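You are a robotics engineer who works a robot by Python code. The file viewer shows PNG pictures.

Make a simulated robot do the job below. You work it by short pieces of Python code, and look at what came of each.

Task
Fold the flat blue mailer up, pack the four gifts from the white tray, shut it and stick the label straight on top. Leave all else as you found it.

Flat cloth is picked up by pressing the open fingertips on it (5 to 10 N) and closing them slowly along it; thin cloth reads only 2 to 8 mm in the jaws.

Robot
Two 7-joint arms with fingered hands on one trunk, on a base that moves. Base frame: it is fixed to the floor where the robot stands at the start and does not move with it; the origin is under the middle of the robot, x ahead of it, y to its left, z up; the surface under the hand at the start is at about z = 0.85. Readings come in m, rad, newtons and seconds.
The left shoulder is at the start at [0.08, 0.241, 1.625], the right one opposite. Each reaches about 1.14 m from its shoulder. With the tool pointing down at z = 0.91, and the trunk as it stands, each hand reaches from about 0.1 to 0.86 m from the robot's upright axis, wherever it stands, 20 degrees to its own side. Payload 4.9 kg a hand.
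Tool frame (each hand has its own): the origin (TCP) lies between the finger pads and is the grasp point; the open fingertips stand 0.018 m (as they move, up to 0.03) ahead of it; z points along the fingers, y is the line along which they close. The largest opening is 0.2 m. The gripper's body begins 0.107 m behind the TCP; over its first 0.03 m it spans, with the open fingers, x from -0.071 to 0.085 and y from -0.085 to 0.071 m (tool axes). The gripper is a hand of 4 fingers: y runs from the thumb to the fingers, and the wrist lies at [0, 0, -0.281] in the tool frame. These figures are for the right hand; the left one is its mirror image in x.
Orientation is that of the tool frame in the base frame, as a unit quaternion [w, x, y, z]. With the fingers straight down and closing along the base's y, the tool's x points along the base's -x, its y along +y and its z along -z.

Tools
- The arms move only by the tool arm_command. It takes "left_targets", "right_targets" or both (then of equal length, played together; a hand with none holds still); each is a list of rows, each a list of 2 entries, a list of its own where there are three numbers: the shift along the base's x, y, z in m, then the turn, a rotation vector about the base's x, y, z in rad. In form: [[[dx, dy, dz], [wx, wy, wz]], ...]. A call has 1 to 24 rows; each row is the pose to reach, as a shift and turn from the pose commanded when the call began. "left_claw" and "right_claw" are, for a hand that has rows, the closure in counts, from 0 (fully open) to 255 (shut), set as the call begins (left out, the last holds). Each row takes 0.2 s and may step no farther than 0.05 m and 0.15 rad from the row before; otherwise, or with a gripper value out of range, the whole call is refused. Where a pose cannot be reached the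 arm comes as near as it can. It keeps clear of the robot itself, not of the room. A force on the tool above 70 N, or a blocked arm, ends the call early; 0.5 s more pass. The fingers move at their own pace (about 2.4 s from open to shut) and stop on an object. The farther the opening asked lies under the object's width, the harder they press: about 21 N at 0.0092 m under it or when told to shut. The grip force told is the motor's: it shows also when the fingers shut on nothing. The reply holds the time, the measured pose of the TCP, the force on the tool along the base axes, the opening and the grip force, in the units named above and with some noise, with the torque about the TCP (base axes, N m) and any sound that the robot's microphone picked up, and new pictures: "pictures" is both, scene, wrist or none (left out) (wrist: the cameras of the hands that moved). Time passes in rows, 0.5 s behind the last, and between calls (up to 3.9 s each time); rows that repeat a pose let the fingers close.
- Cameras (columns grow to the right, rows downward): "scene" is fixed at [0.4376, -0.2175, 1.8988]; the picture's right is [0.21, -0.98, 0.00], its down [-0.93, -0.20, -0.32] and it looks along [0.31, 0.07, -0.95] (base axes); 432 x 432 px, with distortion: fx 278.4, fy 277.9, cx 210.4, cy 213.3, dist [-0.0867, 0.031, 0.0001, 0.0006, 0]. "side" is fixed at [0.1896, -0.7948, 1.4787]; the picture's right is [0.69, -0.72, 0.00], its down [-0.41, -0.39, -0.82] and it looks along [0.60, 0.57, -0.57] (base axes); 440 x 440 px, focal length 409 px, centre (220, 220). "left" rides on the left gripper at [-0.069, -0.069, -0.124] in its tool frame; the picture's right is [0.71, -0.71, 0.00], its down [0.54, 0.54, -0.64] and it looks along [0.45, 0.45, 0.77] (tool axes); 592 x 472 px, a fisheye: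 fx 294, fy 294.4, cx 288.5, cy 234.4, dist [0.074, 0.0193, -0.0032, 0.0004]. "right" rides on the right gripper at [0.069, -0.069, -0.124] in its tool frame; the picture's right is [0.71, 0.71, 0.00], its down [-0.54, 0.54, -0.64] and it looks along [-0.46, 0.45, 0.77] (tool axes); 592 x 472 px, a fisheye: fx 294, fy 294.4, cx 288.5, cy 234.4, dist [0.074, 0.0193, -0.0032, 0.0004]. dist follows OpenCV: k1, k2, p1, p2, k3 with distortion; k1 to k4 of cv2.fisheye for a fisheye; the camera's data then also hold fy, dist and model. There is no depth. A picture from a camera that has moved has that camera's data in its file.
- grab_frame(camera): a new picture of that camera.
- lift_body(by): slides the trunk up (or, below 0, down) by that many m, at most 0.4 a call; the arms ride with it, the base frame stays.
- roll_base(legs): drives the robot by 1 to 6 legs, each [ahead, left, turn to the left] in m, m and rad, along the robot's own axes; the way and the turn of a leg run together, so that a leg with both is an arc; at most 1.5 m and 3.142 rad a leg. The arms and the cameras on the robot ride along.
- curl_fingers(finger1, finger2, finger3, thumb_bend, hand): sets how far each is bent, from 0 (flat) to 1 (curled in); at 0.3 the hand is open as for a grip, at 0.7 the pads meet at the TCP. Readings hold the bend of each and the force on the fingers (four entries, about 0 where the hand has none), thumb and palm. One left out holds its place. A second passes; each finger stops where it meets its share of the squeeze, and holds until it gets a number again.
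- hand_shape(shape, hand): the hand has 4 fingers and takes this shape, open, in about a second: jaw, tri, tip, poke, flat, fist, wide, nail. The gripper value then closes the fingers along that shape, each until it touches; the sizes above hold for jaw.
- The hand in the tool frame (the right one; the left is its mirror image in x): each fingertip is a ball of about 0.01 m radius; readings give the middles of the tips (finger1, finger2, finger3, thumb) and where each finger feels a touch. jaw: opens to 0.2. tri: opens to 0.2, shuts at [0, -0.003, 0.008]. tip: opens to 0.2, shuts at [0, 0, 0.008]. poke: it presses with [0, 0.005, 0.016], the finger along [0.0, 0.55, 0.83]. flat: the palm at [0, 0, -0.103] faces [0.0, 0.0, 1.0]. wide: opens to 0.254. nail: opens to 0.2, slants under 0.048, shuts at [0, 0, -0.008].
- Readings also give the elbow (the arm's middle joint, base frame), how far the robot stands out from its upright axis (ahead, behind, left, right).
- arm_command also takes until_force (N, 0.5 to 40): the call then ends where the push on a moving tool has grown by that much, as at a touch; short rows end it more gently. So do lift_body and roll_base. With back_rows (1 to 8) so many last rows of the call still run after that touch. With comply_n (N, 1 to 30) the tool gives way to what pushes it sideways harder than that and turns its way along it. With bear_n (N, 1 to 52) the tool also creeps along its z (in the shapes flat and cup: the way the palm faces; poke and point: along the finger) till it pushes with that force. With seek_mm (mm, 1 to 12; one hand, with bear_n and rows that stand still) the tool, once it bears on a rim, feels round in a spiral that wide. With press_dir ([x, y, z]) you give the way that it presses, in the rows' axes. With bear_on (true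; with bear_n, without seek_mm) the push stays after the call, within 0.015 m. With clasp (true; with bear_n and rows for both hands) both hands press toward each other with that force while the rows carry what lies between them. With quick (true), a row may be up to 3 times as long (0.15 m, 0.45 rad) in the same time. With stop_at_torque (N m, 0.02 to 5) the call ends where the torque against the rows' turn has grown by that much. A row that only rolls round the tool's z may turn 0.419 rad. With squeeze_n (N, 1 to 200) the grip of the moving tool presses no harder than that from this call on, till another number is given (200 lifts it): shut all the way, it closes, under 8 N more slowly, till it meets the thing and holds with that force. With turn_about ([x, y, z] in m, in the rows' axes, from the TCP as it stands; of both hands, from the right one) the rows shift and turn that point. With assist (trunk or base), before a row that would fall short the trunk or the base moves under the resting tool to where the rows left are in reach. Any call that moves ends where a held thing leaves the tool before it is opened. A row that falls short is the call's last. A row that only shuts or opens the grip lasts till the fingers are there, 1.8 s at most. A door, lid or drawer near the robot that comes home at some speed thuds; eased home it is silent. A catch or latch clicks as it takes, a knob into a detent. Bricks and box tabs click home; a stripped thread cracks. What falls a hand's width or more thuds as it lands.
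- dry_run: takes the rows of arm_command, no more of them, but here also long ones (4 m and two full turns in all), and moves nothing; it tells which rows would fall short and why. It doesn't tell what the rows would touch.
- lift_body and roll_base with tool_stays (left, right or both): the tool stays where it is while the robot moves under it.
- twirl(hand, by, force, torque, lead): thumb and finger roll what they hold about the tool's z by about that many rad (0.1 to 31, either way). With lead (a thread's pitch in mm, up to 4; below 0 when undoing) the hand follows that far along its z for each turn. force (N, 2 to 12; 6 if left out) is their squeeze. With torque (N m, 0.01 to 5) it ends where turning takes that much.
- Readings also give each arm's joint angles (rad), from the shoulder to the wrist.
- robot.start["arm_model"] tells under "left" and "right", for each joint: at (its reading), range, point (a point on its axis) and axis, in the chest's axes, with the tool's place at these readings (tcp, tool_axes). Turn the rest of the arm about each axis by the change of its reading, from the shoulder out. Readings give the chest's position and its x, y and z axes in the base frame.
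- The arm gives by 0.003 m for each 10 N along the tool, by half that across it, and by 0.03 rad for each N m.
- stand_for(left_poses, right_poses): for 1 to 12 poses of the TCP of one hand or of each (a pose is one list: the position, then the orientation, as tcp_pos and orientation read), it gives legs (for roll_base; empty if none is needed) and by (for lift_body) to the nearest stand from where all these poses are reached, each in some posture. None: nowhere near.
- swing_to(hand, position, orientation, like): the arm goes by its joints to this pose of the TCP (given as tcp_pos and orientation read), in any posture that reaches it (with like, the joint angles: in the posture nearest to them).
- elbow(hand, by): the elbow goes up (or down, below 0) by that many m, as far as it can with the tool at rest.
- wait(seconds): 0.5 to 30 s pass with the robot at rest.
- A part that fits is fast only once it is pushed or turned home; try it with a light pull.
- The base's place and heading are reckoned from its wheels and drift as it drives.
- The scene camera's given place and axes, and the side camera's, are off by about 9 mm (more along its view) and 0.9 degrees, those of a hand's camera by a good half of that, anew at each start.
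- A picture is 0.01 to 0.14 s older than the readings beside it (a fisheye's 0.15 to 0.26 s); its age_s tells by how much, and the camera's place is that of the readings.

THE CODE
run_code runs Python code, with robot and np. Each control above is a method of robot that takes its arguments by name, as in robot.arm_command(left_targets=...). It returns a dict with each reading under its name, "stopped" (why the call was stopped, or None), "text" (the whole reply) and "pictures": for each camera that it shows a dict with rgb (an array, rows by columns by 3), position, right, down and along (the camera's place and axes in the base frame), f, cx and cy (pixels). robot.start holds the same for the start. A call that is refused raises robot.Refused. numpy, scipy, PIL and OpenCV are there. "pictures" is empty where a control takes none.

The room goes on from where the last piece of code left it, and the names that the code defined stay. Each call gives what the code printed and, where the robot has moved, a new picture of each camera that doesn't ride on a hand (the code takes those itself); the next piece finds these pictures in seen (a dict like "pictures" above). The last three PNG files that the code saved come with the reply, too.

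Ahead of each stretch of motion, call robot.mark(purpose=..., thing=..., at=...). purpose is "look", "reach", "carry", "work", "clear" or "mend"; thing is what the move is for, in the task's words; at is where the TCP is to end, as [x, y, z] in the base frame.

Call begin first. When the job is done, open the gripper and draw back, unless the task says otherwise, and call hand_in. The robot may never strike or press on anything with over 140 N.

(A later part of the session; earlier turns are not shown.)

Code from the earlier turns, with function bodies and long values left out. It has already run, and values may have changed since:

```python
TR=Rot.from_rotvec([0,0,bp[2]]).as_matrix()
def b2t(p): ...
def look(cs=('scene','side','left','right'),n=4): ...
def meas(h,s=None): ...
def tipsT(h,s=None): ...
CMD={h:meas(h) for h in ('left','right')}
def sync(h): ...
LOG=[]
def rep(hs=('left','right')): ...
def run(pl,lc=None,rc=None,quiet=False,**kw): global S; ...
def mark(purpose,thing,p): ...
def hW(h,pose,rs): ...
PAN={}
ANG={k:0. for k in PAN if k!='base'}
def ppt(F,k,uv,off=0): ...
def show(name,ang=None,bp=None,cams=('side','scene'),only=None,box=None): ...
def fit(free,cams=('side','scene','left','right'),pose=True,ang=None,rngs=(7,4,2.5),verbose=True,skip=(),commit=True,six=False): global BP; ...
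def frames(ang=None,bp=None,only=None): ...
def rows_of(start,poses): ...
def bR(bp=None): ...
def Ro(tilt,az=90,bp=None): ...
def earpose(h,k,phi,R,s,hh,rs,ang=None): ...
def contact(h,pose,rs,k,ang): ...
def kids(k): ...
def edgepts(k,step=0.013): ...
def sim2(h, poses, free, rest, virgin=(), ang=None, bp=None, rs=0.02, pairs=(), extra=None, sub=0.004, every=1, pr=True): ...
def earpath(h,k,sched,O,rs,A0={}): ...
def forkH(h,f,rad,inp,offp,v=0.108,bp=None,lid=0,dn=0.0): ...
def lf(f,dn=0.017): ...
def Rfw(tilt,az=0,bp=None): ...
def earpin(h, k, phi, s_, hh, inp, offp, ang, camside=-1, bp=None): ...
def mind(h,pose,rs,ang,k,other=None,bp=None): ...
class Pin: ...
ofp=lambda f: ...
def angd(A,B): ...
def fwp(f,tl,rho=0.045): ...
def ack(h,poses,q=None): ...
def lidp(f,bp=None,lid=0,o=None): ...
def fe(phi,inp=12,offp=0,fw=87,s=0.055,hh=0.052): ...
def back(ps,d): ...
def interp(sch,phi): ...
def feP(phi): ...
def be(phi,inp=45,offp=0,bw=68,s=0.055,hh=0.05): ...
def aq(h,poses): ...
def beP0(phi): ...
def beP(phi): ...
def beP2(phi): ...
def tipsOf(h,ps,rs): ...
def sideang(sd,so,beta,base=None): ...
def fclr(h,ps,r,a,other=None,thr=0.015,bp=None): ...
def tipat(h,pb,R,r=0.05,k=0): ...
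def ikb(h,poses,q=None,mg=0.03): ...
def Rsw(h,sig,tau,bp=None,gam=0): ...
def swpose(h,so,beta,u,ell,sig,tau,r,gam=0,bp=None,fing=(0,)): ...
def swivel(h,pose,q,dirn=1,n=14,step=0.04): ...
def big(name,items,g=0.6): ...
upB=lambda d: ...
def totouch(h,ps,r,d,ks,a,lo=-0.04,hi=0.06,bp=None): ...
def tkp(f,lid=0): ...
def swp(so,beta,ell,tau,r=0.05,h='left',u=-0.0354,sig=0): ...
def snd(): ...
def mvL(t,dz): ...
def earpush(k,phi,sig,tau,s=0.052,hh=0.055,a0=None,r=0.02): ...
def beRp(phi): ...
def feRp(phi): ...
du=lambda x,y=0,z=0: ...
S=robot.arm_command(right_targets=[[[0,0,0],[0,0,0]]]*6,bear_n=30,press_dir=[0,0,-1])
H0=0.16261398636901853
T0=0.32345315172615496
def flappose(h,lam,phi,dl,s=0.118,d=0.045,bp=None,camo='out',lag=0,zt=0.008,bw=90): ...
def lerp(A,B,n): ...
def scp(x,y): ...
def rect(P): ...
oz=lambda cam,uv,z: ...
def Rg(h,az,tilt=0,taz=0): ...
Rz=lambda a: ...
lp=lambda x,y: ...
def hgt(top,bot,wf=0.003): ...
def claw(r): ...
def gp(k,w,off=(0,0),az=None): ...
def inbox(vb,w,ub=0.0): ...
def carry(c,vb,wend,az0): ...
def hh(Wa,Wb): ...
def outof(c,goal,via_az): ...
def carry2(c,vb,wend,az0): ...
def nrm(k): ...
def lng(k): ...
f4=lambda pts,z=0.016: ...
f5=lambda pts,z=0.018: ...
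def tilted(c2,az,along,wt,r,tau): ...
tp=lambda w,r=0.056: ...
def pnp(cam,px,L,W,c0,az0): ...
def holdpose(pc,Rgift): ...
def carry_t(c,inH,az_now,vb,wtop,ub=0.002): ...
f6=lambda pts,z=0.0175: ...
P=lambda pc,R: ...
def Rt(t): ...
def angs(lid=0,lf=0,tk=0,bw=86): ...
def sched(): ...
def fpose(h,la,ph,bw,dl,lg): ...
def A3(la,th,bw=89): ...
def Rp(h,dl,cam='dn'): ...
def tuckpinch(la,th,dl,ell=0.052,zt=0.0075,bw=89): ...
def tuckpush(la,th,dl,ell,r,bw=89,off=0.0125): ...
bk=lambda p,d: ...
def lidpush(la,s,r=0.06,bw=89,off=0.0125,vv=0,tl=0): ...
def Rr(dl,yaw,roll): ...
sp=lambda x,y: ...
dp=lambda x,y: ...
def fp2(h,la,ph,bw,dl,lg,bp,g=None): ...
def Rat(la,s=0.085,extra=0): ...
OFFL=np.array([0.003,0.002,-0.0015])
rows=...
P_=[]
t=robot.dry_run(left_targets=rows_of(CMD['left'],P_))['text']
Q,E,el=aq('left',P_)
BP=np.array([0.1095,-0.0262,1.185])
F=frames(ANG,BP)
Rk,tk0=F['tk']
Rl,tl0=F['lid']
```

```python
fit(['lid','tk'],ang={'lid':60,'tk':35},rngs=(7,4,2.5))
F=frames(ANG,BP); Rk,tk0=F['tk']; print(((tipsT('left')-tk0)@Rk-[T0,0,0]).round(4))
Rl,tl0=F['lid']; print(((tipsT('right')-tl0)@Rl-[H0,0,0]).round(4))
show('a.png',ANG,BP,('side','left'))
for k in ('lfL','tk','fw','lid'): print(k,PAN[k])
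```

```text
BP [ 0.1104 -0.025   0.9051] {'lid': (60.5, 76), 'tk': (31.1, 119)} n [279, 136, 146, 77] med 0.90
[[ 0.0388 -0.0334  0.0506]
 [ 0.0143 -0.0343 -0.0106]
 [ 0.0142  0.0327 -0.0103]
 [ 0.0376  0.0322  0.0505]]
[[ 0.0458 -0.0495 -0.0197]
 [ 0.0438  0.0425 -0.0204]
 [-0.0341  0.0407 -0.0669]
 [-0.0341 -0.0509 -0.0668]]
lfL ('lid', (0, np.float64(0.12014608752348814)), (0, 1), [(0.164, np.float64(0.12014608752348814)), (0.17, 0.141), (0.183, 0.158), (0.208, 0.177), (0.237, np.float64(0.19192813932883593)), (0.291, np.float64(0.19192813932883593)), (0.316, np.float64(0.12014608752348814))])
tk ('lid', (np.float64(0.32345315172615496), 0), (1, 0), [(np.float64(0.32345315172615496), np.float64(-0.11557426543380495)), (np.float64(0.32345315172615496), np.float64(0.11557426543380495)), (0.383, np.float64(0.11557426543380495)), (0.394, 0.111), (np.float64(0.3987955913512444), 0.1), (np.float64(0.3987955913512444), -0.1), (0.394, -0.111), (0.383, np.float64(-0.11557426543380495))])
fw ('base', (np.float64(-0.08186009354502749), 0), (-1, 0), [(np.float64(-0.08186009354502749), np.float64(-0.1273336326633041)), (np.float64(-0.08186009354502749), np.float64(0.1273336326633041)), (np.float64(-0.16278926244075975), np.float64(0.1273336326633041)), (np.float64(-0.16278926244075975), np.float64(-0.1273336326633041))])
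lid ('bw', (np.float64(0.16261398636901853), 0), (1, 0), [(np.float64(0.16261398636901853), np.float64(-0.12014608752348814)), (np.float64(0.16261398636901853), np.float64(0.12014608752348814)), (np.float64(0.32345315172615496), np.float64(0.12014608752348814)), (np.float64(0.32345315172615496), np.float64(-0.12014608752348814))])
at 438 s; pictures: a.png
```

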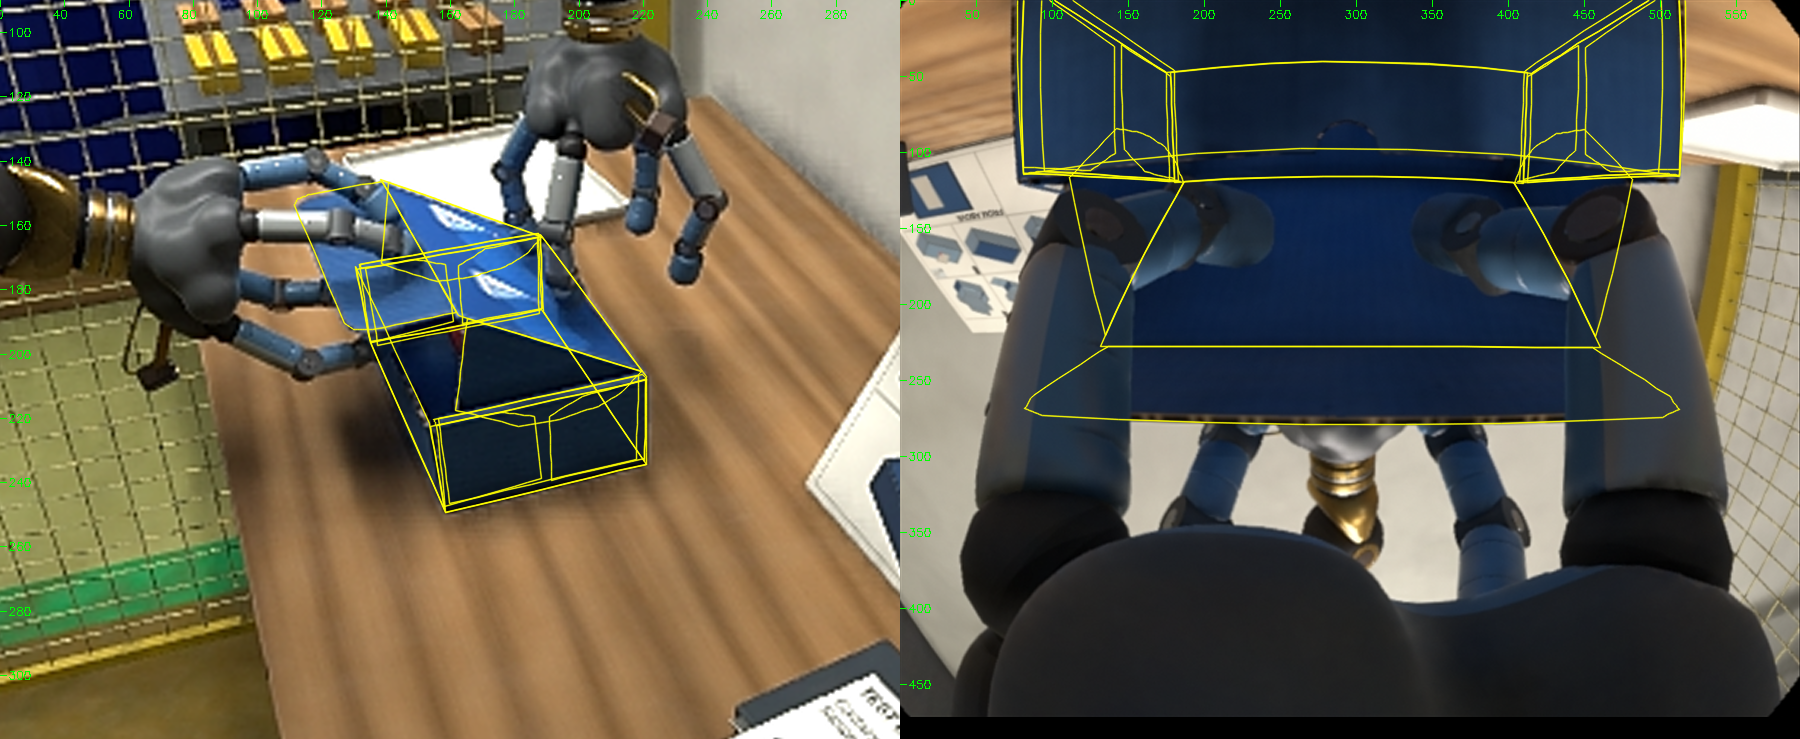

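```python
for s in LOG[-12:]:
    try:
        print(s['t'],'L',b2t(np.array(s['left_tcp_pos'])).round(4),(np.array(s['left_force'])@TR).round(1),s['left_grip_width'],s['left_finger forces'][:5],'| R',b2t(np.array(s['right_tcp_pos'])).round(4),(np.array(s['right_force'])@TR).round(1),s['right_grip_width'],s['right_finger forces'][:2])
    except Exception as e: print(e)
W=hW('left',(np.zeros(3),np.eye(3)),[0.013]*4)
print(np.round(W[W[:,4]<3],3)); print(np.round(W[W[:,4]>=12],3))
```

```text
413.1 L [0.0588 0.0982 0.1297] [-0.1  0.9  4.5] 0.008 [16.6, 22.3, 19.1, 0.0, 16.8] | R [ 0.0552 -0.1445  0.1242] [ 1.  -3.1  0.1] 0.008 [19.3, 21.3]
415.4 L [0.0587 0.0977 0.1296] [-2.1 -0.3  4.2] 0.0082 [16.3, 24.2, 19.1, 0.0, 17.0] | R [ 0.003  -0.1625  0.1407] [ 0.6 -0.4 -0.2] 0.0485 [0.1, 0.0]
420.3 L [0.0595 0.0998 0.1286] [-0.1  0.3  1.5] 0.0088 [15.8, 25.0, 19.1, 0.0, 17.1] | R [ 0.1807 -0.0234  0.167 ] [0.5 0.6 0.5] 0.1093 [0.1, 0.1]
421.9 L [0.0591 0.0999 0.1285] [-1.7 -0.   1.3] 0.0081 [16.4, 25.2, 19.4, 0.1, 18.9] | R [ 0.1689 -0.0224  0.1533] [ 0.2 -0.2  0.9] 0.1093 [0.5, 0.5]
423.4 L [0.0454 0.1004 0.1344] [0.2 0.2 0. ] 0.0462 [0.1, 0.0, 0.0, 0.1, 0.0] | R [ 0.1685 -0.0247  0.1554] [ 1.5 -0.1  2.3] 0.1089 [1.9, 1.6]
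426.6 L [ 0.0079 -0.0206  0.2246] [-0.3  0.2 -0.4] 0.046 [0.0, 0.1, 0.1, 0.1, 0.1] | R [ 0.1701 -0.023   0.1546] [1.1 0.4 2.1] 0.1098 [0.3, 2.1]
427.9 L [ 0.007  -0.0233  0.2218] [-0.  -0.2 -0.6] 0.013 [0.0, 0.0, 0.1, 0.0, 0.0] | R [ 0.17   -0.0228  0.1547] [ 1.1 -0.3  2.2] 0.1095 [0.0, 1.9]
429.9 L [-0.0013 -0.0263  0.1932] [-1.5  0.7 -0.6] 0.0045 [19.0, 16.3, 16.6, 0.0, 19.0] | R [ 0.1713 -0.0248  0.1589] [-0.3 -0.7 -0.8] 0.1095 [0.1, 0.0]
433.1 L [ 0.0139 -0.0262  0.2029] [-0.6 -0.2  0. ] 0.0043 [27.2, 19.0, 19.2, 0.1, 19.4] | R [ 0.2113 -0.0258  0.1324] [ 0.8 -0.2  3. ] 0.109 [2.6, 0.0]
434.8 L [ 0.0146 -0.0265  0.1795] [-5.8  0.9  4.9] 0.0049 [18.7, 20.4, 21.8, 0.1, 19.7] | R [ 0.2115 -0.026   0.1324] [ 3.5 -0.7  2.9] 0.1091 [3.8, 0.5]
436.1 L [ 0.0194 -0.0266  0.1685] [-10.6   1.2   4.1] 0.0042 [18.7, 23.6, 26.1, 0.0, 21.4] | R [ 0.212  -0.0253  0.1329] [ 6.1 -0.9  4.3] 0.1087 [4.9, 2.6]
438.4 L [ 0.0206 -0.027   0.145 ] [-1.5 -0.   2.6] 0.0737 [0.1, 2.0, 1.0, 0.1, 0.0] | R [ 0.2106 -0.0273  0.1307] [ 0.1 -0.2 -0.5] 0.1095 [0.0, 0.0]
[[-5.00e-02  0.00e+00 -1.18e-01  1.40e-02  0.00e+00]
 [-5.10e-02  0.00e+00 -1.06e-01  1.40e-02  0.00e+00]
 [-5.20e-02  0.00e+00 -9.50e-02  1.40e-02  0.00e+00]
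 [-5.30e-02  0.00e+00 -8.30e-02  1.40e-02  0.00e+00]
 [-5.40e-02  0.00e+00 -7.10e-02  1.40e-02  0.00e+00]
 [-5.50e-02  0.00e+00 -6.00e-02  1.40e-02  0.00e+00]
 [-5.60e-02  0.00e+00 -4.80e-02  1.40e-02  0.00e+00]
 [-5.60e-02  0.00e+00 -4.80e-02  1.20e-02  1.00e+00]
 [-5.00e-02  0.00e+00 -4.10e-02  1.20e-02  1.00e+00]
 [-4.40e-02  0.00e+00 -3.40e-02  1.20e-02  1.00e+00]
 [-3.90e-02  0.00e+00 -2.60e-02  1.20e-02  1.00e+00]
 [-3.30e-02  0.00e+00 -1.90e-02  1.20e-02  1.00e+00]
 [-3.30e-02  0.00e+00 -1.90e-02  1.20e-02  2.00e+00]
 [-2.80e-02  0.00e+00 -1.20e-02  1.20e-02  2.00e+00]
 [-2.30e-02  0.00e+00 -6.00e-03  1.20e-02  2.00e+00]
 [-1.80e-02  0.00e+00  1.00e-03  1.20e-02  2.00e+00]
 [-1.30e-02  0.00e+00  8.00e-03  1.20e-02  2.00e+00]]
[[ 4.00e-02  0.00e+00 -1.37e-01  3.00e-02  1.20e+01]
 [ 0.00e+00  4.00e-02 -1.37e-01  3.00e-02  1.20e+01]
 [-4.00e-02  0.00e+00 -1.37e-01  3.00e-02  1.20e+01]
 [ 0.00e+00 -4.00e-02 -1.37e-01  3.00e-02  1.20e+01]
 [ 2.80e-02  2.80e-02 -1.37e-01  3.00e-02  1.20e+01]
 [ 2.80e-02 -2.80e-02 -1.37e-01  3.00e-02  1.20e+01]
 [-2.80e-02  2.80e-02 -1.37e-01  3.00e-02  1.20e+01]
 [-2.80e-02 -2.80e-02 -1.37e-01  3.00e-02  1.20e+01]
 [ 0.00e+00  0.00e+00 -1.65e-01  5.00e-02  1.20e+01]
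 [ 0.00e+00  0.00e+00 -2.10e-01  4.00e-02  1.30e+01]
 [ 0.00e+00  0.00e+00 -2.45e-01  4.00e-02  1.30e+01]
 [ 0.00e+00  0.00e+00 -2.81e-01  5.20e-02  1.30e+01]
 [-7.20e-02 -7.20e-02 -1.30e-01  1.70e-02  1.40e+01]
 [-6.00e-02 -6.00e-02 -1.50e-01  1.00e-02  1.40e+01]]
at 438 s; pictures: none, as the robot has not moved
```

```python
rows=[(60,32,19,.018,.040),(58.5,32.5,17,.025,.032),(56.5,33,14,.034,.026),(54.5,33.5,11,.044,.026),(52.5,34,8,.053,.026),(51,34.5,6,.059,.026),(50,35,5,.062,.026)]
P_=[]
for la,th,dl,ell,r in rows:
    p,R=tuckpush(la,th,dl,ell,r,89.5,0.0098); P_.append((p+[0,0.0005,0],R)); print(p.round(4),fclr('left',P_[-1],r,A3(la,th,89.5),thr=0.014))
print(CMD['left'][0],meas('left')[0])
tR=lidpush(43,0.032,r=0.065,bw=89.5,off=0.011); print(tR[0],CMD['right'][0],meas('right')[0], fclr('right',tR,0.065,A3(43,35,89.5),thr=0.02))
a=CMD['right'][0]
PR_=[(a+(tR[0]-a)*f+np.array([0.002,0,0.002])*np.sin(np.pi*f),tR[1]) for f in (0.12,0.3,0.5,0.7,0.88,1,1)]
print(robot.dry_run(left_targets=rows_of(CMD['left'],P_),right_targets=rows_of(CMD['right'],PR_))['text'])
```

```text
[ 0.0194 -0.0265  0.1491] {'f2:lid': 7, 'f2:tk': -4, 'f3:lid': 7, 'f3:tk': -4}
[ 0.0173 -0.0265  0.1578] {'f2:lid': 13, 'f2:tk': -4, 'f3:lid': 13, 'f3:tk': -4}
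[ 0.0136 -0.0266  0.1667] {'f1:tk': 13, 'f2:tk': -4, 'f3:tk': -4, 'th:tk': 13}
[ 0.008  -0.0266  0.172 ] {'f1:tk': 13, 'f2:tk': -4, 'f3:tk': -4, 'th:tk': 13}
[ 0.0036 -0.0267  0.1777] {'f1:tk': 13, 'f2:tk': -4, 'f3:tk': -4, 'th:tk': 13}
[ 0.0011 -0.0268  0.182 ] {'f1:tk': 13, 'f2:tk': -4, 'f3:tk': -4, 'th:tk': 13}
[ 0.0004 -0.0268  0.1848] {'f1:tk': 13, 'f2:tk': -4, 'f3:tk': -4, 'th:tk': 13}
[ 0.01880719 -0.02609201  0.14440166] [ 0.02055294 -0.027006    0.14500009]
[ 0.22545093 -0.0232134   0.12127519] [ 0.2089     -0.0239455   0.13110845] [ 0.21056291 -0.02725483  0.13070009] {'f1:lid': -2, 'f2:lid': -2}
every row is in reach
left fingertips at the last pose, as now bent (base frame): [[0.683, -0.05, 0.999], [0.688, -0.053, 1.065], [0.714, 0.008, 1.065], [0.71, 0.01, 1.0]]
right fingertips at the last pose, as now bent (base frame): [[0.837, -0.13, 0.961], [0.874, -0.046, 0.961], [0.957, -0.082, 0.962], [0.921, -0.166, 0.962]]
at 438 s; pictures: scene, side
```

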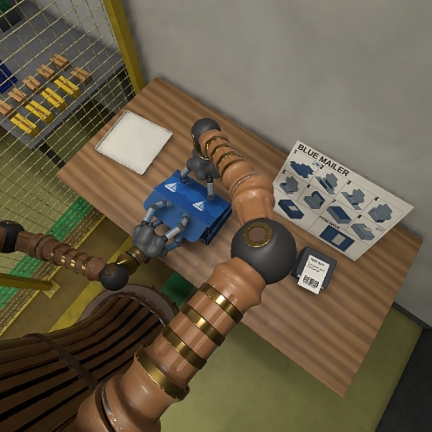

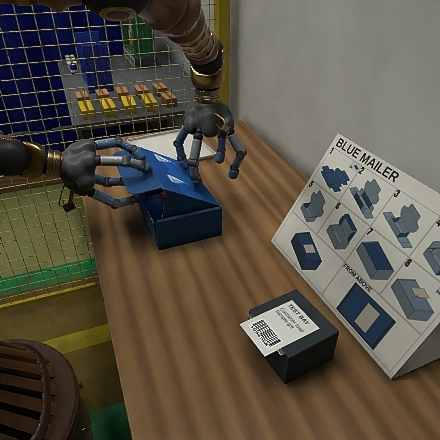

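```python
sync('left'); sync('right')
a=CMD['right'][0]
PR_=[(a+(tR[0]-a)*f+np.array([0.002,0,0.002])*np.sin(np.pi*f),tR[1]) for f in (0.12,0.3,0.5,0.7,0.88,1,1)]
mark('mend','tuck of the blue mailer',P_[-1][0])
run({'left':P_,'right':PR_},lc=claw(0.026))
V=look(); fit(['lid','tk'],ang={'lid':50,'tk':35})
def where():
    F=frames(ANG,BP); Rk,tk0=F['tk']; print('L on tuck',((tipsT('left')-tk0)@Rk-[T0,0,0]).round(4).tolist())
    Rl,tl0=F['lid']; print('R on lid',((tipsT('right')-tl0)@Rl-[H0,0,0]).round(4)[:2].tolist())
where()
show('a.png',ANG,BP,('side','left'))
```

```text
L p [-0.0007 -0.0259  0.187 ] z [ 1.    0.02 -0.1 ] F [-0.7 -0.6  0.9] w 0.0312 g 0.0 ff [0.1, 1.5, 0.8, 0.0, 0.0, 0.0] q [1.1, 0.52, -2.41, 2.09, -1.12, -1.43, 0.65]
R p [ 0.2257 -0.0215  0.119 ] z [-0.  0. -1.] F [-0.4  0.4  0.1] w 0.1095 g 0.0 ff [0.0, 0.0, 0.1, 0.0, 0.0, 0.0] q [0.18, 1.54, -2.05, 1.17, 1.74, -1.12, -1.41]
t 440.5 stopped: None ["left joints allow a turn about the tool's z of: [4.014, -2.269]", "right joints allow a turn about the tool's z of: [4.538, -1.571]"]
BP [ 0.109  -0.0269  1.0442] {'lid': (51.1, 70), 'tk': (35.5, 134)} n [330, 111, 171, 75] med 0.74
L on tuck [[0.0672, -0.0047, 0.0071], [0.067, -0.0116, -0.0135], [0.0671, 0.0163, -0.0137], [0.0648, 0.0109, 0.0099]]
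R on lid [[0.0275, -0.0432, -0.0142], [0.0271, 0.0488, -0.0144]]
at 440 s; pictures: scene, side, a.png
```

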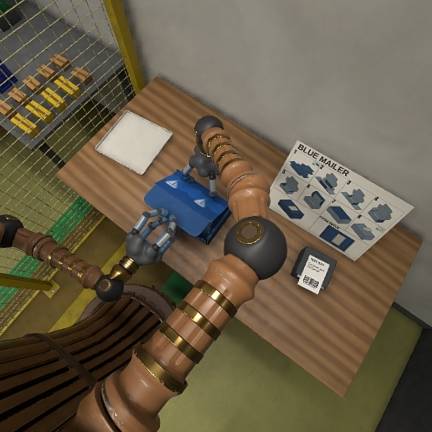

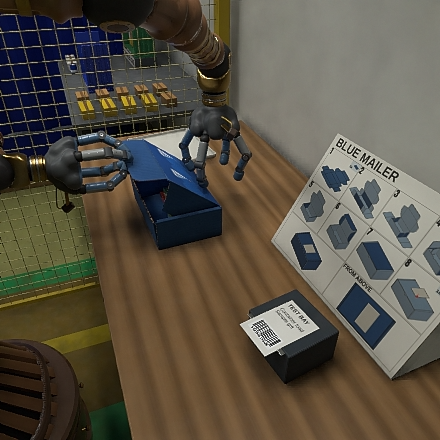

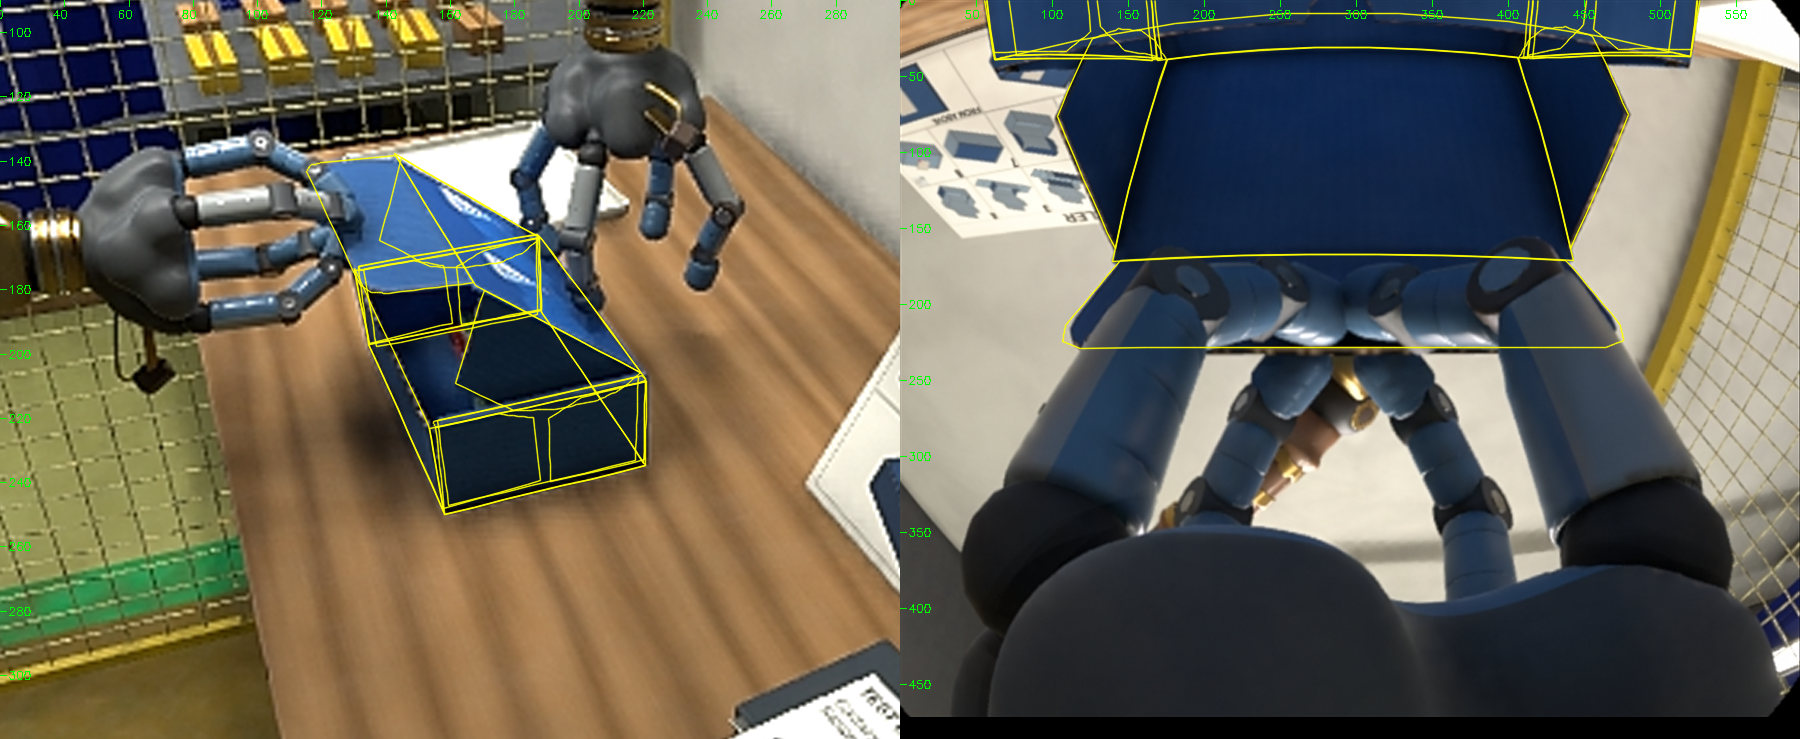

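```python
print('\n'.join(l for l in S['text'].split('\n') if l.startswith('left')))
big('b.png',[('side',(40,120,200,230),6)],0.7)
```

```text
left_tcp_pos: [0.6897, -0.015, 1.0358]
left_orientation: [0.376, 0.728, 0.136, 0.557]
left_force: [-0.9, -0.3, 0.9]
left_moment: [0.03, -0.02, -0.02]
left_grip_width: 0.0312
left_gripper_force: 0.0
left_shape: jaw
left_bend: [0.72, 0.69, 0.69, 0.66]
left_finger forces: [0.1, 1.5, 0.8, 0.0, 0.0, 0.0]
left_fingertips: [[-0.0091, 0.0018, 0.0009], [0.0008, 0.0212, 0.0005], [0.0205, 0.0015, 0.0003], [-0.0001, -0.0112, 0.0033]]
left_touch: [-, [-0.0052, 0.0134, 0.0014], [0.0132, -0.0059, 0.0014], -]
left_joint angles: [1.103, 0.52, -2.41, 2.093, -1.121, -1.428, 0.653]
left_elbow: [0.5188, 0.5052, 1.055]
left joints allow a turn about the tool's z of: [4.014, -2.269]
at 440 s; pictures: b.png
```

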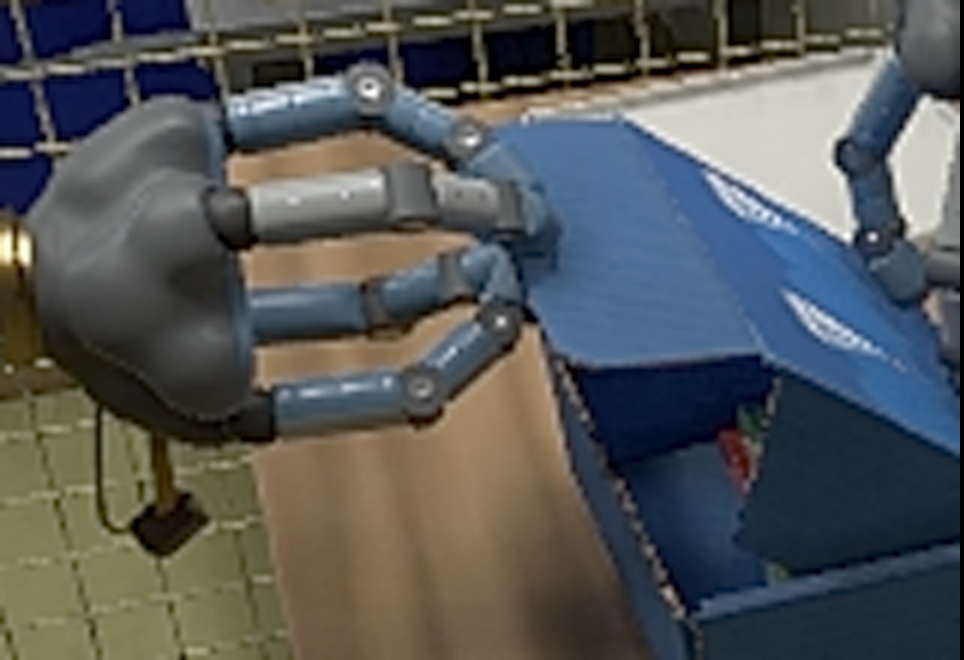

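```python
sync('left')
p0,R0=CMD['left']
P_=[(p0+np.array([0.009,0,0.0025])*f,R0) for f in (0.6,1,1,1,1,1)]
mark('mend','tuck of the blue mailer',P_[-1][0])
run({'left':P_},lc=255,squeeze_n=7); rep(('right',))
print(S['left_fingertips'],S['left_bend'],S['left_touch'])
V=look(); fit(['lid','tk']); where()
show('a.png',ANG,BP,('side','left'))
big('b.png',[('side',(40,120,200,230),6)],0.7)
```

```text
L p [ 0.01   -0.0262  0.1863] z [ 1.    0.02 -0.09] F [ 0.3 -0.3  0.5] w 0.0112 g 5.4 ff [0.1, 0.3, 0.0, 0.1, 0.0, 0.1] q [1.1, 0.51, -2.38, 2.08, -1.12, -1.41, 0.66]
t 442.9 stopped: None ["left joints allow a turn about the tool's z of: [4.189, -2.443]"]
R p [ 0.2258 -0.0212  0.1188] z [-0.  0. -1.] F [-0.2  0.1  0.5] w 0.1095 g 0.0 ff [0.1, 0.0, 0.0, 0.0, 0.0, 0.1] q [0.18, 1.54, -2.05, 1.17, 1.74, -1.12, -1.41]
t 442.9 stopped: None ["left joints allow a turn about the tool's z of: [4.189, -2.443]"]
Traceback (most recent call last):
  File "code306", line 7, in <module>
    print(S['left_fingertips'],S['left_bend'],S['left_touch'])
                                              ~^^^^^^^^^^^^^^
KeyError: 'left_touch'
at 443 s; pictures: scene, side
```

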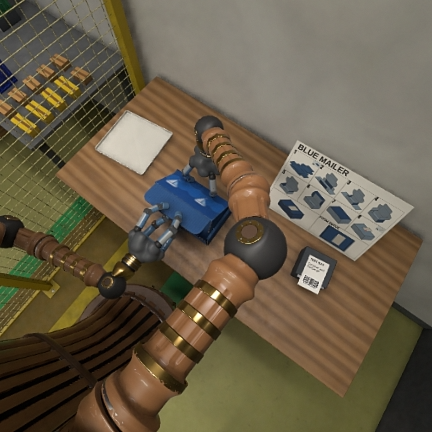

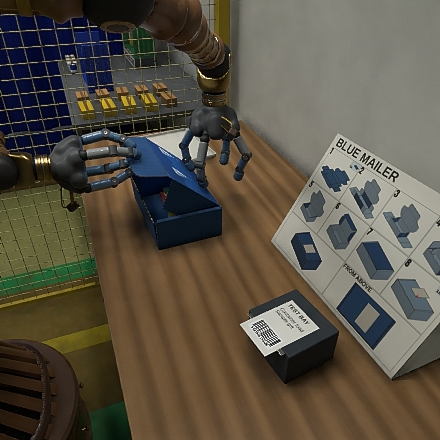

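```python
print('\n'.join(l for l in S['text'].split('\n') if l.startswith('left')))
V=look(); fit(['lid','tk']); where()
show('a.png',ANG,BP,('side','left'))
big('b.png',[('side',(40,120,200,230),6),('left',(150,120,450,320),3)],0.7)
```

```text
left_tcp_pos: [0.6993, -0.0197, 1.0351]
left_orientation: [0.38, 0.725, 0.139, 0.557]
left_force: [0.2, -0.4, 0.5]
left_mean force: [0.06, -0.14, 0.36]
left_moment: [0.0, 0.0, 0.04]
left_grip_width: 0.0112
left_gripper_force: 5.4
left_shape: jaw
left_bend: [0.67, 0.61, 0.61, 0.7]
left_finger forces: [0.1, 0.3, 0.0, 0.1, 0.0, 0.1]
left_fingertips: [[-0.0144, 0.0002, 0.0109], [-0.0004, 0.0317, 0.008], [0.0326, 0.0, 0.0088], [0.0005, -0.0068, 0.0092]]
left_joint angles: [1.096, 0.511, -2.381, 2.08, -1.115, -1.407, 0.656]
left_elbow: [0.5195, 0.499, 1.0545]
left joints allow a turn about the tool's z of: [4.189, -2.443]
BP [ 0.1092 -0.0265  1.0425] {'lid': (49.2, 69), 'tk': (33.9, 119)} n [336, 124, 173, 74] med 0.79
L on tuck [[0.0488, -0.0082, 0.0194], [0.053, -0.0205, -0.0127], [0.0521, 0.0252, -0.0135], [0.0507, 0.0073, 0.0139]]
R on lid [[0.0279, -0.0433, -0.013], [0.0277, 0.0488, -0.0134]]
at 443 s; pictures: a.png, b.png
```

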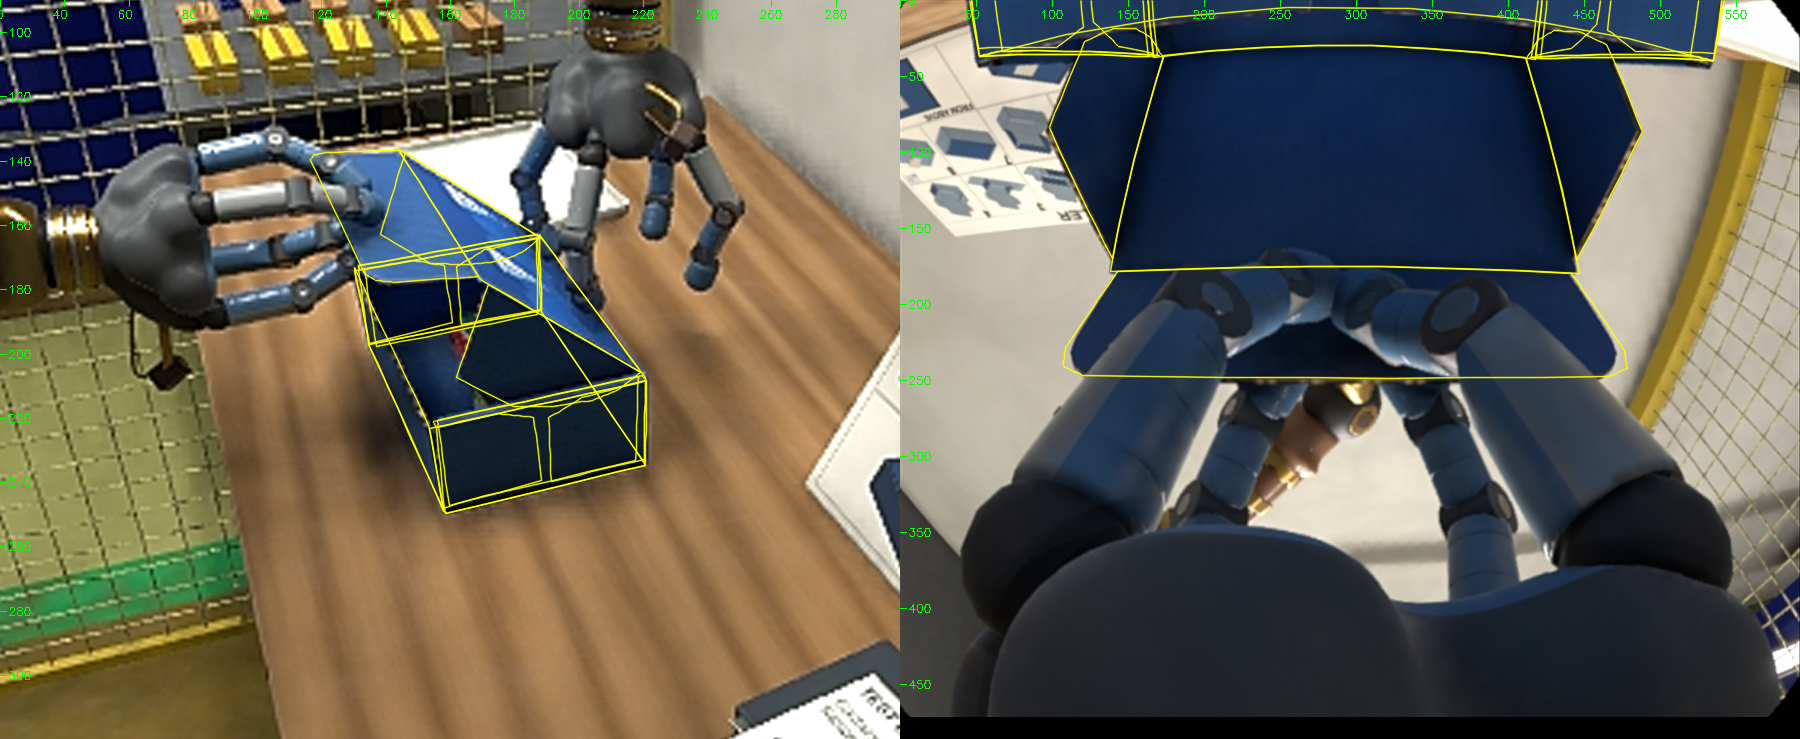

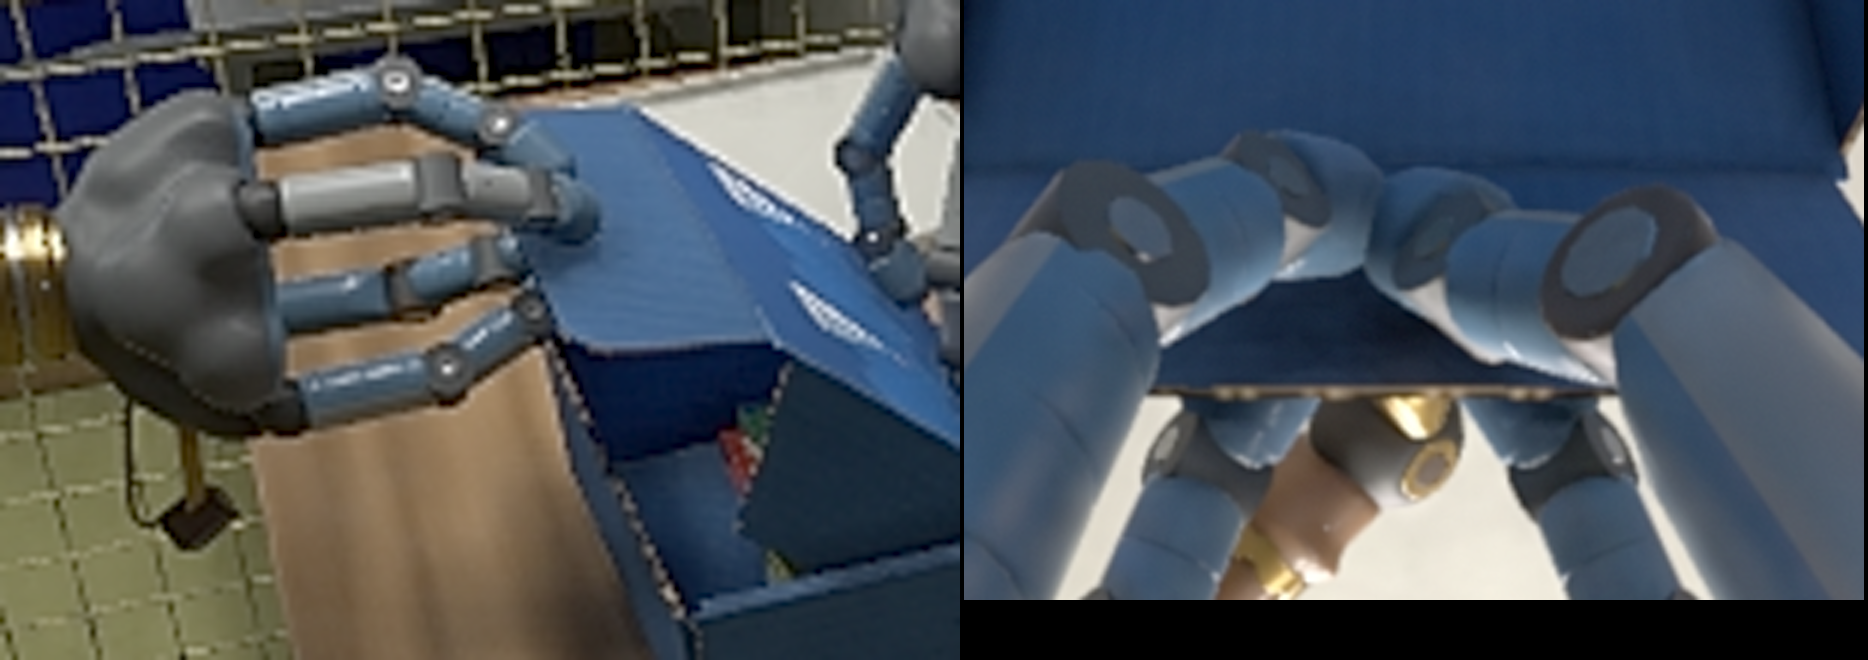

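```python
sync('left')
p0,R0=CMD['left']
P_=[(p0+np.array([-0.008,0,0.002])*f,R0) for f in (0.5,1)]
mark('mend','tuck of the blue mailer',P_[-1][0])
run({'left':P_})
print(S['left_fingertips'],S['left_bend'])
if max(S['left_finger forces'][1:3])<2:
    S=robot.curl_fingers(finger2=0.72,finger3=0.72,hand='left'); LOG.append(S); rep()
    print(S['left_fingertips'],S['left_bend'],S.get('left_touch'))
V=look(); fit(['lid','tk']); where()
big('b.png',[('side',(40,120,200,230),6),('left',(150,120,450,320),3)],0.7)
```

```text
L p [ 0.0021 -0.027   0.1875] z [ 1.    0.01 -0.09] F [0.5 0.  0.1] w 0.0079 g 4.7 ff [0.1, 1.1, 0.4, 0.1, 0.0, 0.0] q [1.1, 0.52, -2.4, 2.09, -1.12, -1.43, 0.66]
t 444.2 stopped: None ["left joints allow a turn about the tool's z of: [4.014, -2.443]"]
[[-0.0125, 0.0028, 0.0103], [-0.0009, 0.0251, 0.0062], [0.0249, 0.0, 0.0058], [0.0001, -0.0029, 0.0076]] [0.68, 0.65, 0.65, 0.7]
L p [ 0.0018 -0.0271  0.1875] z [ 1.    0.02 -0.09] F [-0.4 -0.3  1.1] w 0.0002 g 1.6 ff [0.1, 1.3, 1.1, 0.0, 0.0, 0.0] q [1.1, 0.52, -2.4, 2.09, -1.12, -1.43, 0.66]
R p [ 0.2257 -0.0212  0.1187] z [-0.  0. -1.] F [-0.7  0.4 -0.3] w 0.1095 g 0.0 ff [0.0, 0.0, 0.1, 0.0, 0.0, 0.0] q [0.18, 1.54, -2.05, 1.16, 1.74, -1.12, -1.41]
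t 445.1 stopped: None []
[[-0.0125, 0.0028, 0.0103], [0.0011, 0.024, 0.0073], [0.0249, 0.0, 0.0058], [0.0002, -0.0033, 0.0067]] [0.68, 0.65, 0.65, 0.7] [None, [-0.0044, 0.0184, 0.0074], [0.0188, -0.0056, 0.0064], None]
BP [ 0.1088 -0.0271  0.8914] {'lid': (49.3, 70), 'tk': (36.4, 119)} n [339, 113, 169, 75] med 0.79
L on tuck [[0.0579, -0.0091, 0.0134], [0.0607, -0.0145, -0.0113], [0.0623, 0.0193, -0.0111], [0.0615, 0.0042, 0.0087]]
R on lid [[0.0275, -0.0426, -0.0133], [0.0273, 0.0495, -0.0134]]
at 445 s; pictures: scene, side, b.png
```

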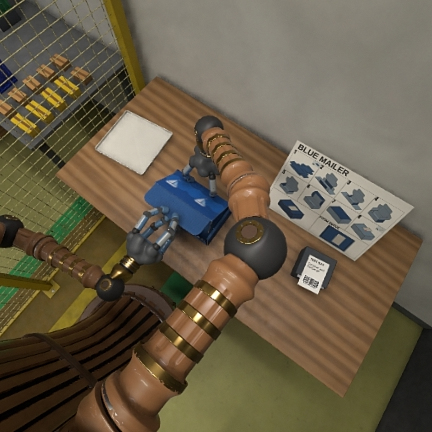

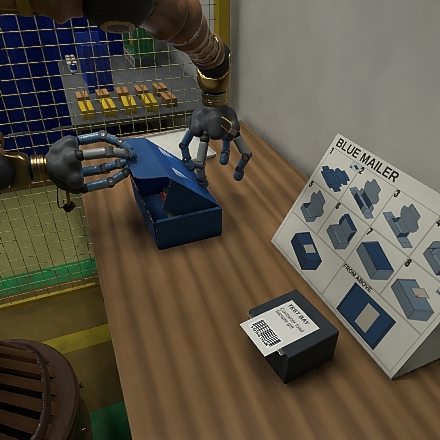

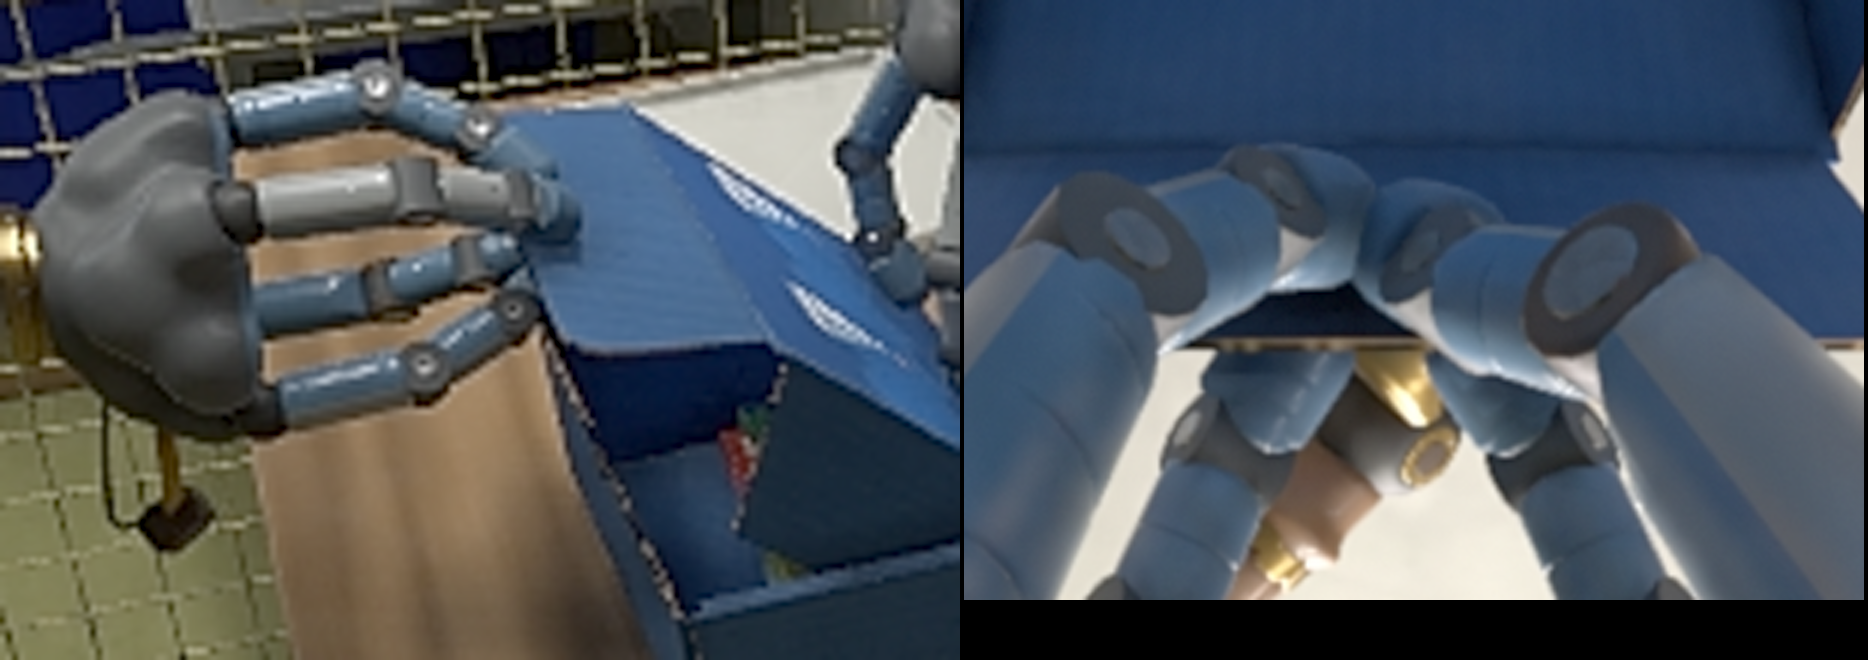

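```python
p0,R0=CMD['left']
P_=[(p0+np.array([0.003,0,0.006])*f,R0) for f in (0.4,0.8,1,1,1)]
mark('mend','tuck of the blue mailer',P_[-1][0])
run({'left':P_},lc=255,squeeze_n=14); rep(('right',))
print(S['left_fingertips'],S['left_bend'],S.get('left_touch'))
V=look(); fit(['lid','tk']); where()
big('b.png',[('side',(40,120,200,230),6),('left',(150,120,450,320),3)],0.7)
```

```text
L p [ 0.005  -0.0271  0.1936] z [ 1.    0.02 -0.09] F [-0.7 -0.1  0.2] w 0.005 g 9.7 ff [0.0, 6.2, 4.2, 0.0, 0.1, 0.0] q [1.09, 0.52, -2.38, 2.1, -1.11, -1.42, 0.64]
t 446.6 stopped: None ["left joints allow a turn about the tool's z of: [4.014, -2.443]"]
R p [ 0.2259 -0.0214  0.1187] z [-0.  0. -1.] F [-0.6  0.5 -0.6] w 0.1095 g 0.0 ff [0.0, 0.1, 0.0, 0.0, 0.0, 0.0] q [0.18, 1.54, -2.05, 1.16, 1.74, -1.12, -1.41]
t 446.6 stopped: None ["left joints allow a turn about the tool's z of: [4.014, -2.443]"]
[[-0.0118, 0.004, 0.0098], [0.0022, 0.0198, 0.0053], [0.0213, 0.0014, 0.0048], [-0.0001, -0.003, 0.0081]] [0.68, 0.67, 0.67, 0.7] [None, [-0.0031, 0.0142, 0.0054], [0.0144, -0.0041, 0.0034], None]
BP [ 0.1085 -0.0271  1.2853] {'lid': (48.5, 69), 'tk': (33.9, 134)} n [349, 119, 204, 71] med 0.77
L on tuck [[0.0564, -0.0089, 0.0108], [0.0619, -0.0102, -0.0101], [0.0623, 0.0164, -0.0105], [0.0582, 0.0043, 0.0076]]
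R on lid [[0.0276, -0.0432, -0.0129], [0.0271, 0.0489, -0.0136]]
at 447 s; pictures: scene, side, b.png
```

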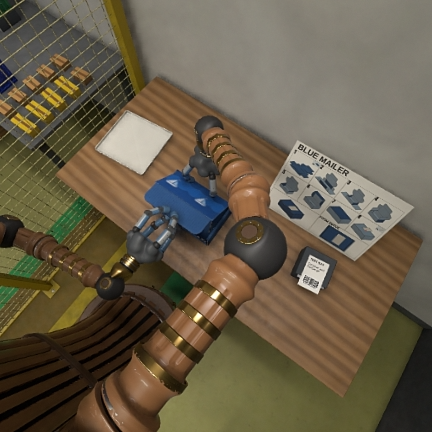

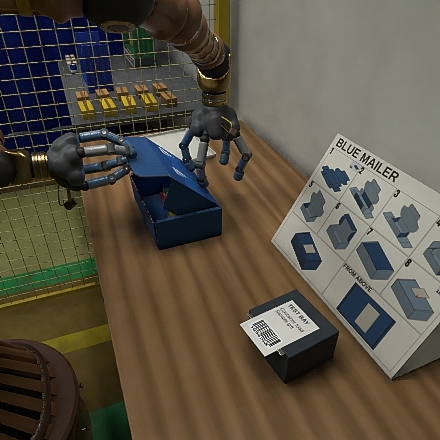

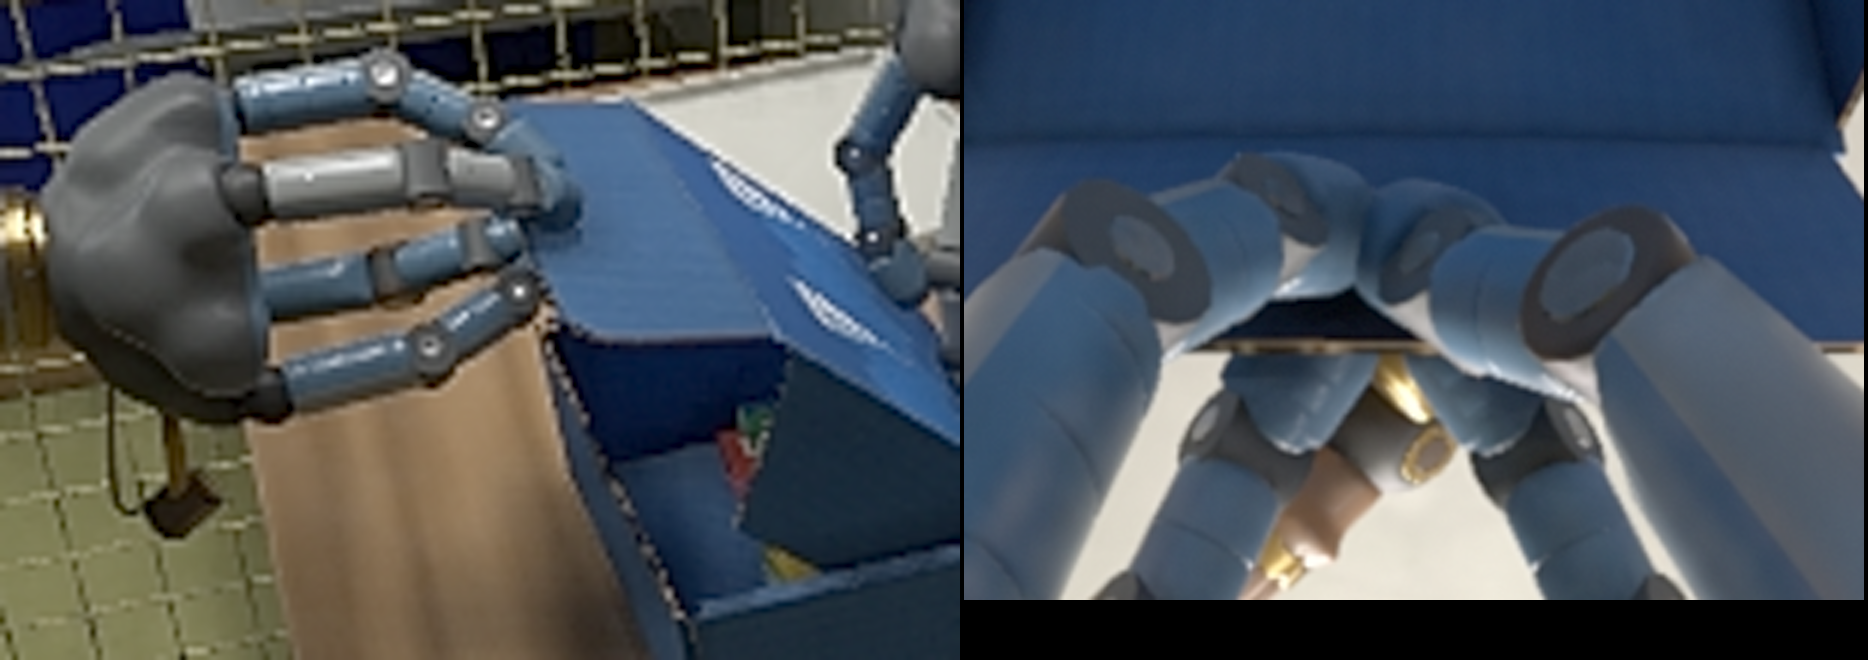

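```python
sync('left'); F=frames(ANG,BP)
pm,Rm=meas('left')
Pp=ppt(F,'tk',(T0+0.060,0.003)); PT=Rm.T@(Pp-pm); print(PT)
def tp2(la,th,dl,ell=0.060):
    F=frames(A3(la,th,89.5),BP); P=ppt(F,'tk',(T0+ell,0.003)); R=Rp('left',dl); return (P-R@PT,R)
rsL=[0.0125,0.02,0.021,0.004]
for w in [(48.5,34,5),(47,45,-5),(45,58,-12),(44,70,-14),(43,85,-14),(43,95,-13),(41,95,-14)]:
    ps=tp2(*w); print(w,ps[0].round(4),fclr('left',ps,rsL,A3(w[0],w[1],89.5),thr=0.02))
```

```text
[0.00437011 0.00332622 0.00669445]
(48.5, 34, 5) [ 0.005  -0.0272  0.1934] {'f1:tk': 1, 'f2:tk': -5, 'f3:tk': -4, 'th:tk': -5}
(47, 45, -5) [ 0.0082 -0.0271  0.1854] {'f1:tk': 1, 'f2:tk': -5, 'f3:tk': -4, 'th:tk': -5}
(45, 58, -12) [ 0.0143 -0.027   0.1773] {'f1:tk': 1, 'f2:tk': -5, 'f3:tk': -4, 'th:tk': -5}
(44, 70, -14) [ 0.0202 -0.0268  0.1681] {'f1:tk': 1, 'f2:tk': -5, 'f3:tk': -4, 'th:tk': -5}
(43, 85, -14) [ 0.0296 -0.0266  0.1574] {'f1:tk': 0, 'f2:tk': -6, 'f3:tk': -5, 'th:tk': -5, 'body:table': 10}
(43, 95, -13) [ 0.0366 -0.0265  0.1498] {'f1:fw': 15, 'f1:tk': -2, 'f2:tk': -7, 'f3:tk': -6, 'th:fw': 15, 'th:tk': -6, 'body:table': 4}
(41, 95, -14) [ 0.0394 -0.0264  0.1549] {'f1:fw': 15, 'f1:tk': -1, 'f2:tk': -7, 'f3:tk': -6, 'th:fw': 15, 'th:tk': -6, 'body:table': 8}
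at 447 s; pictures: none, as the robot has not moved
```

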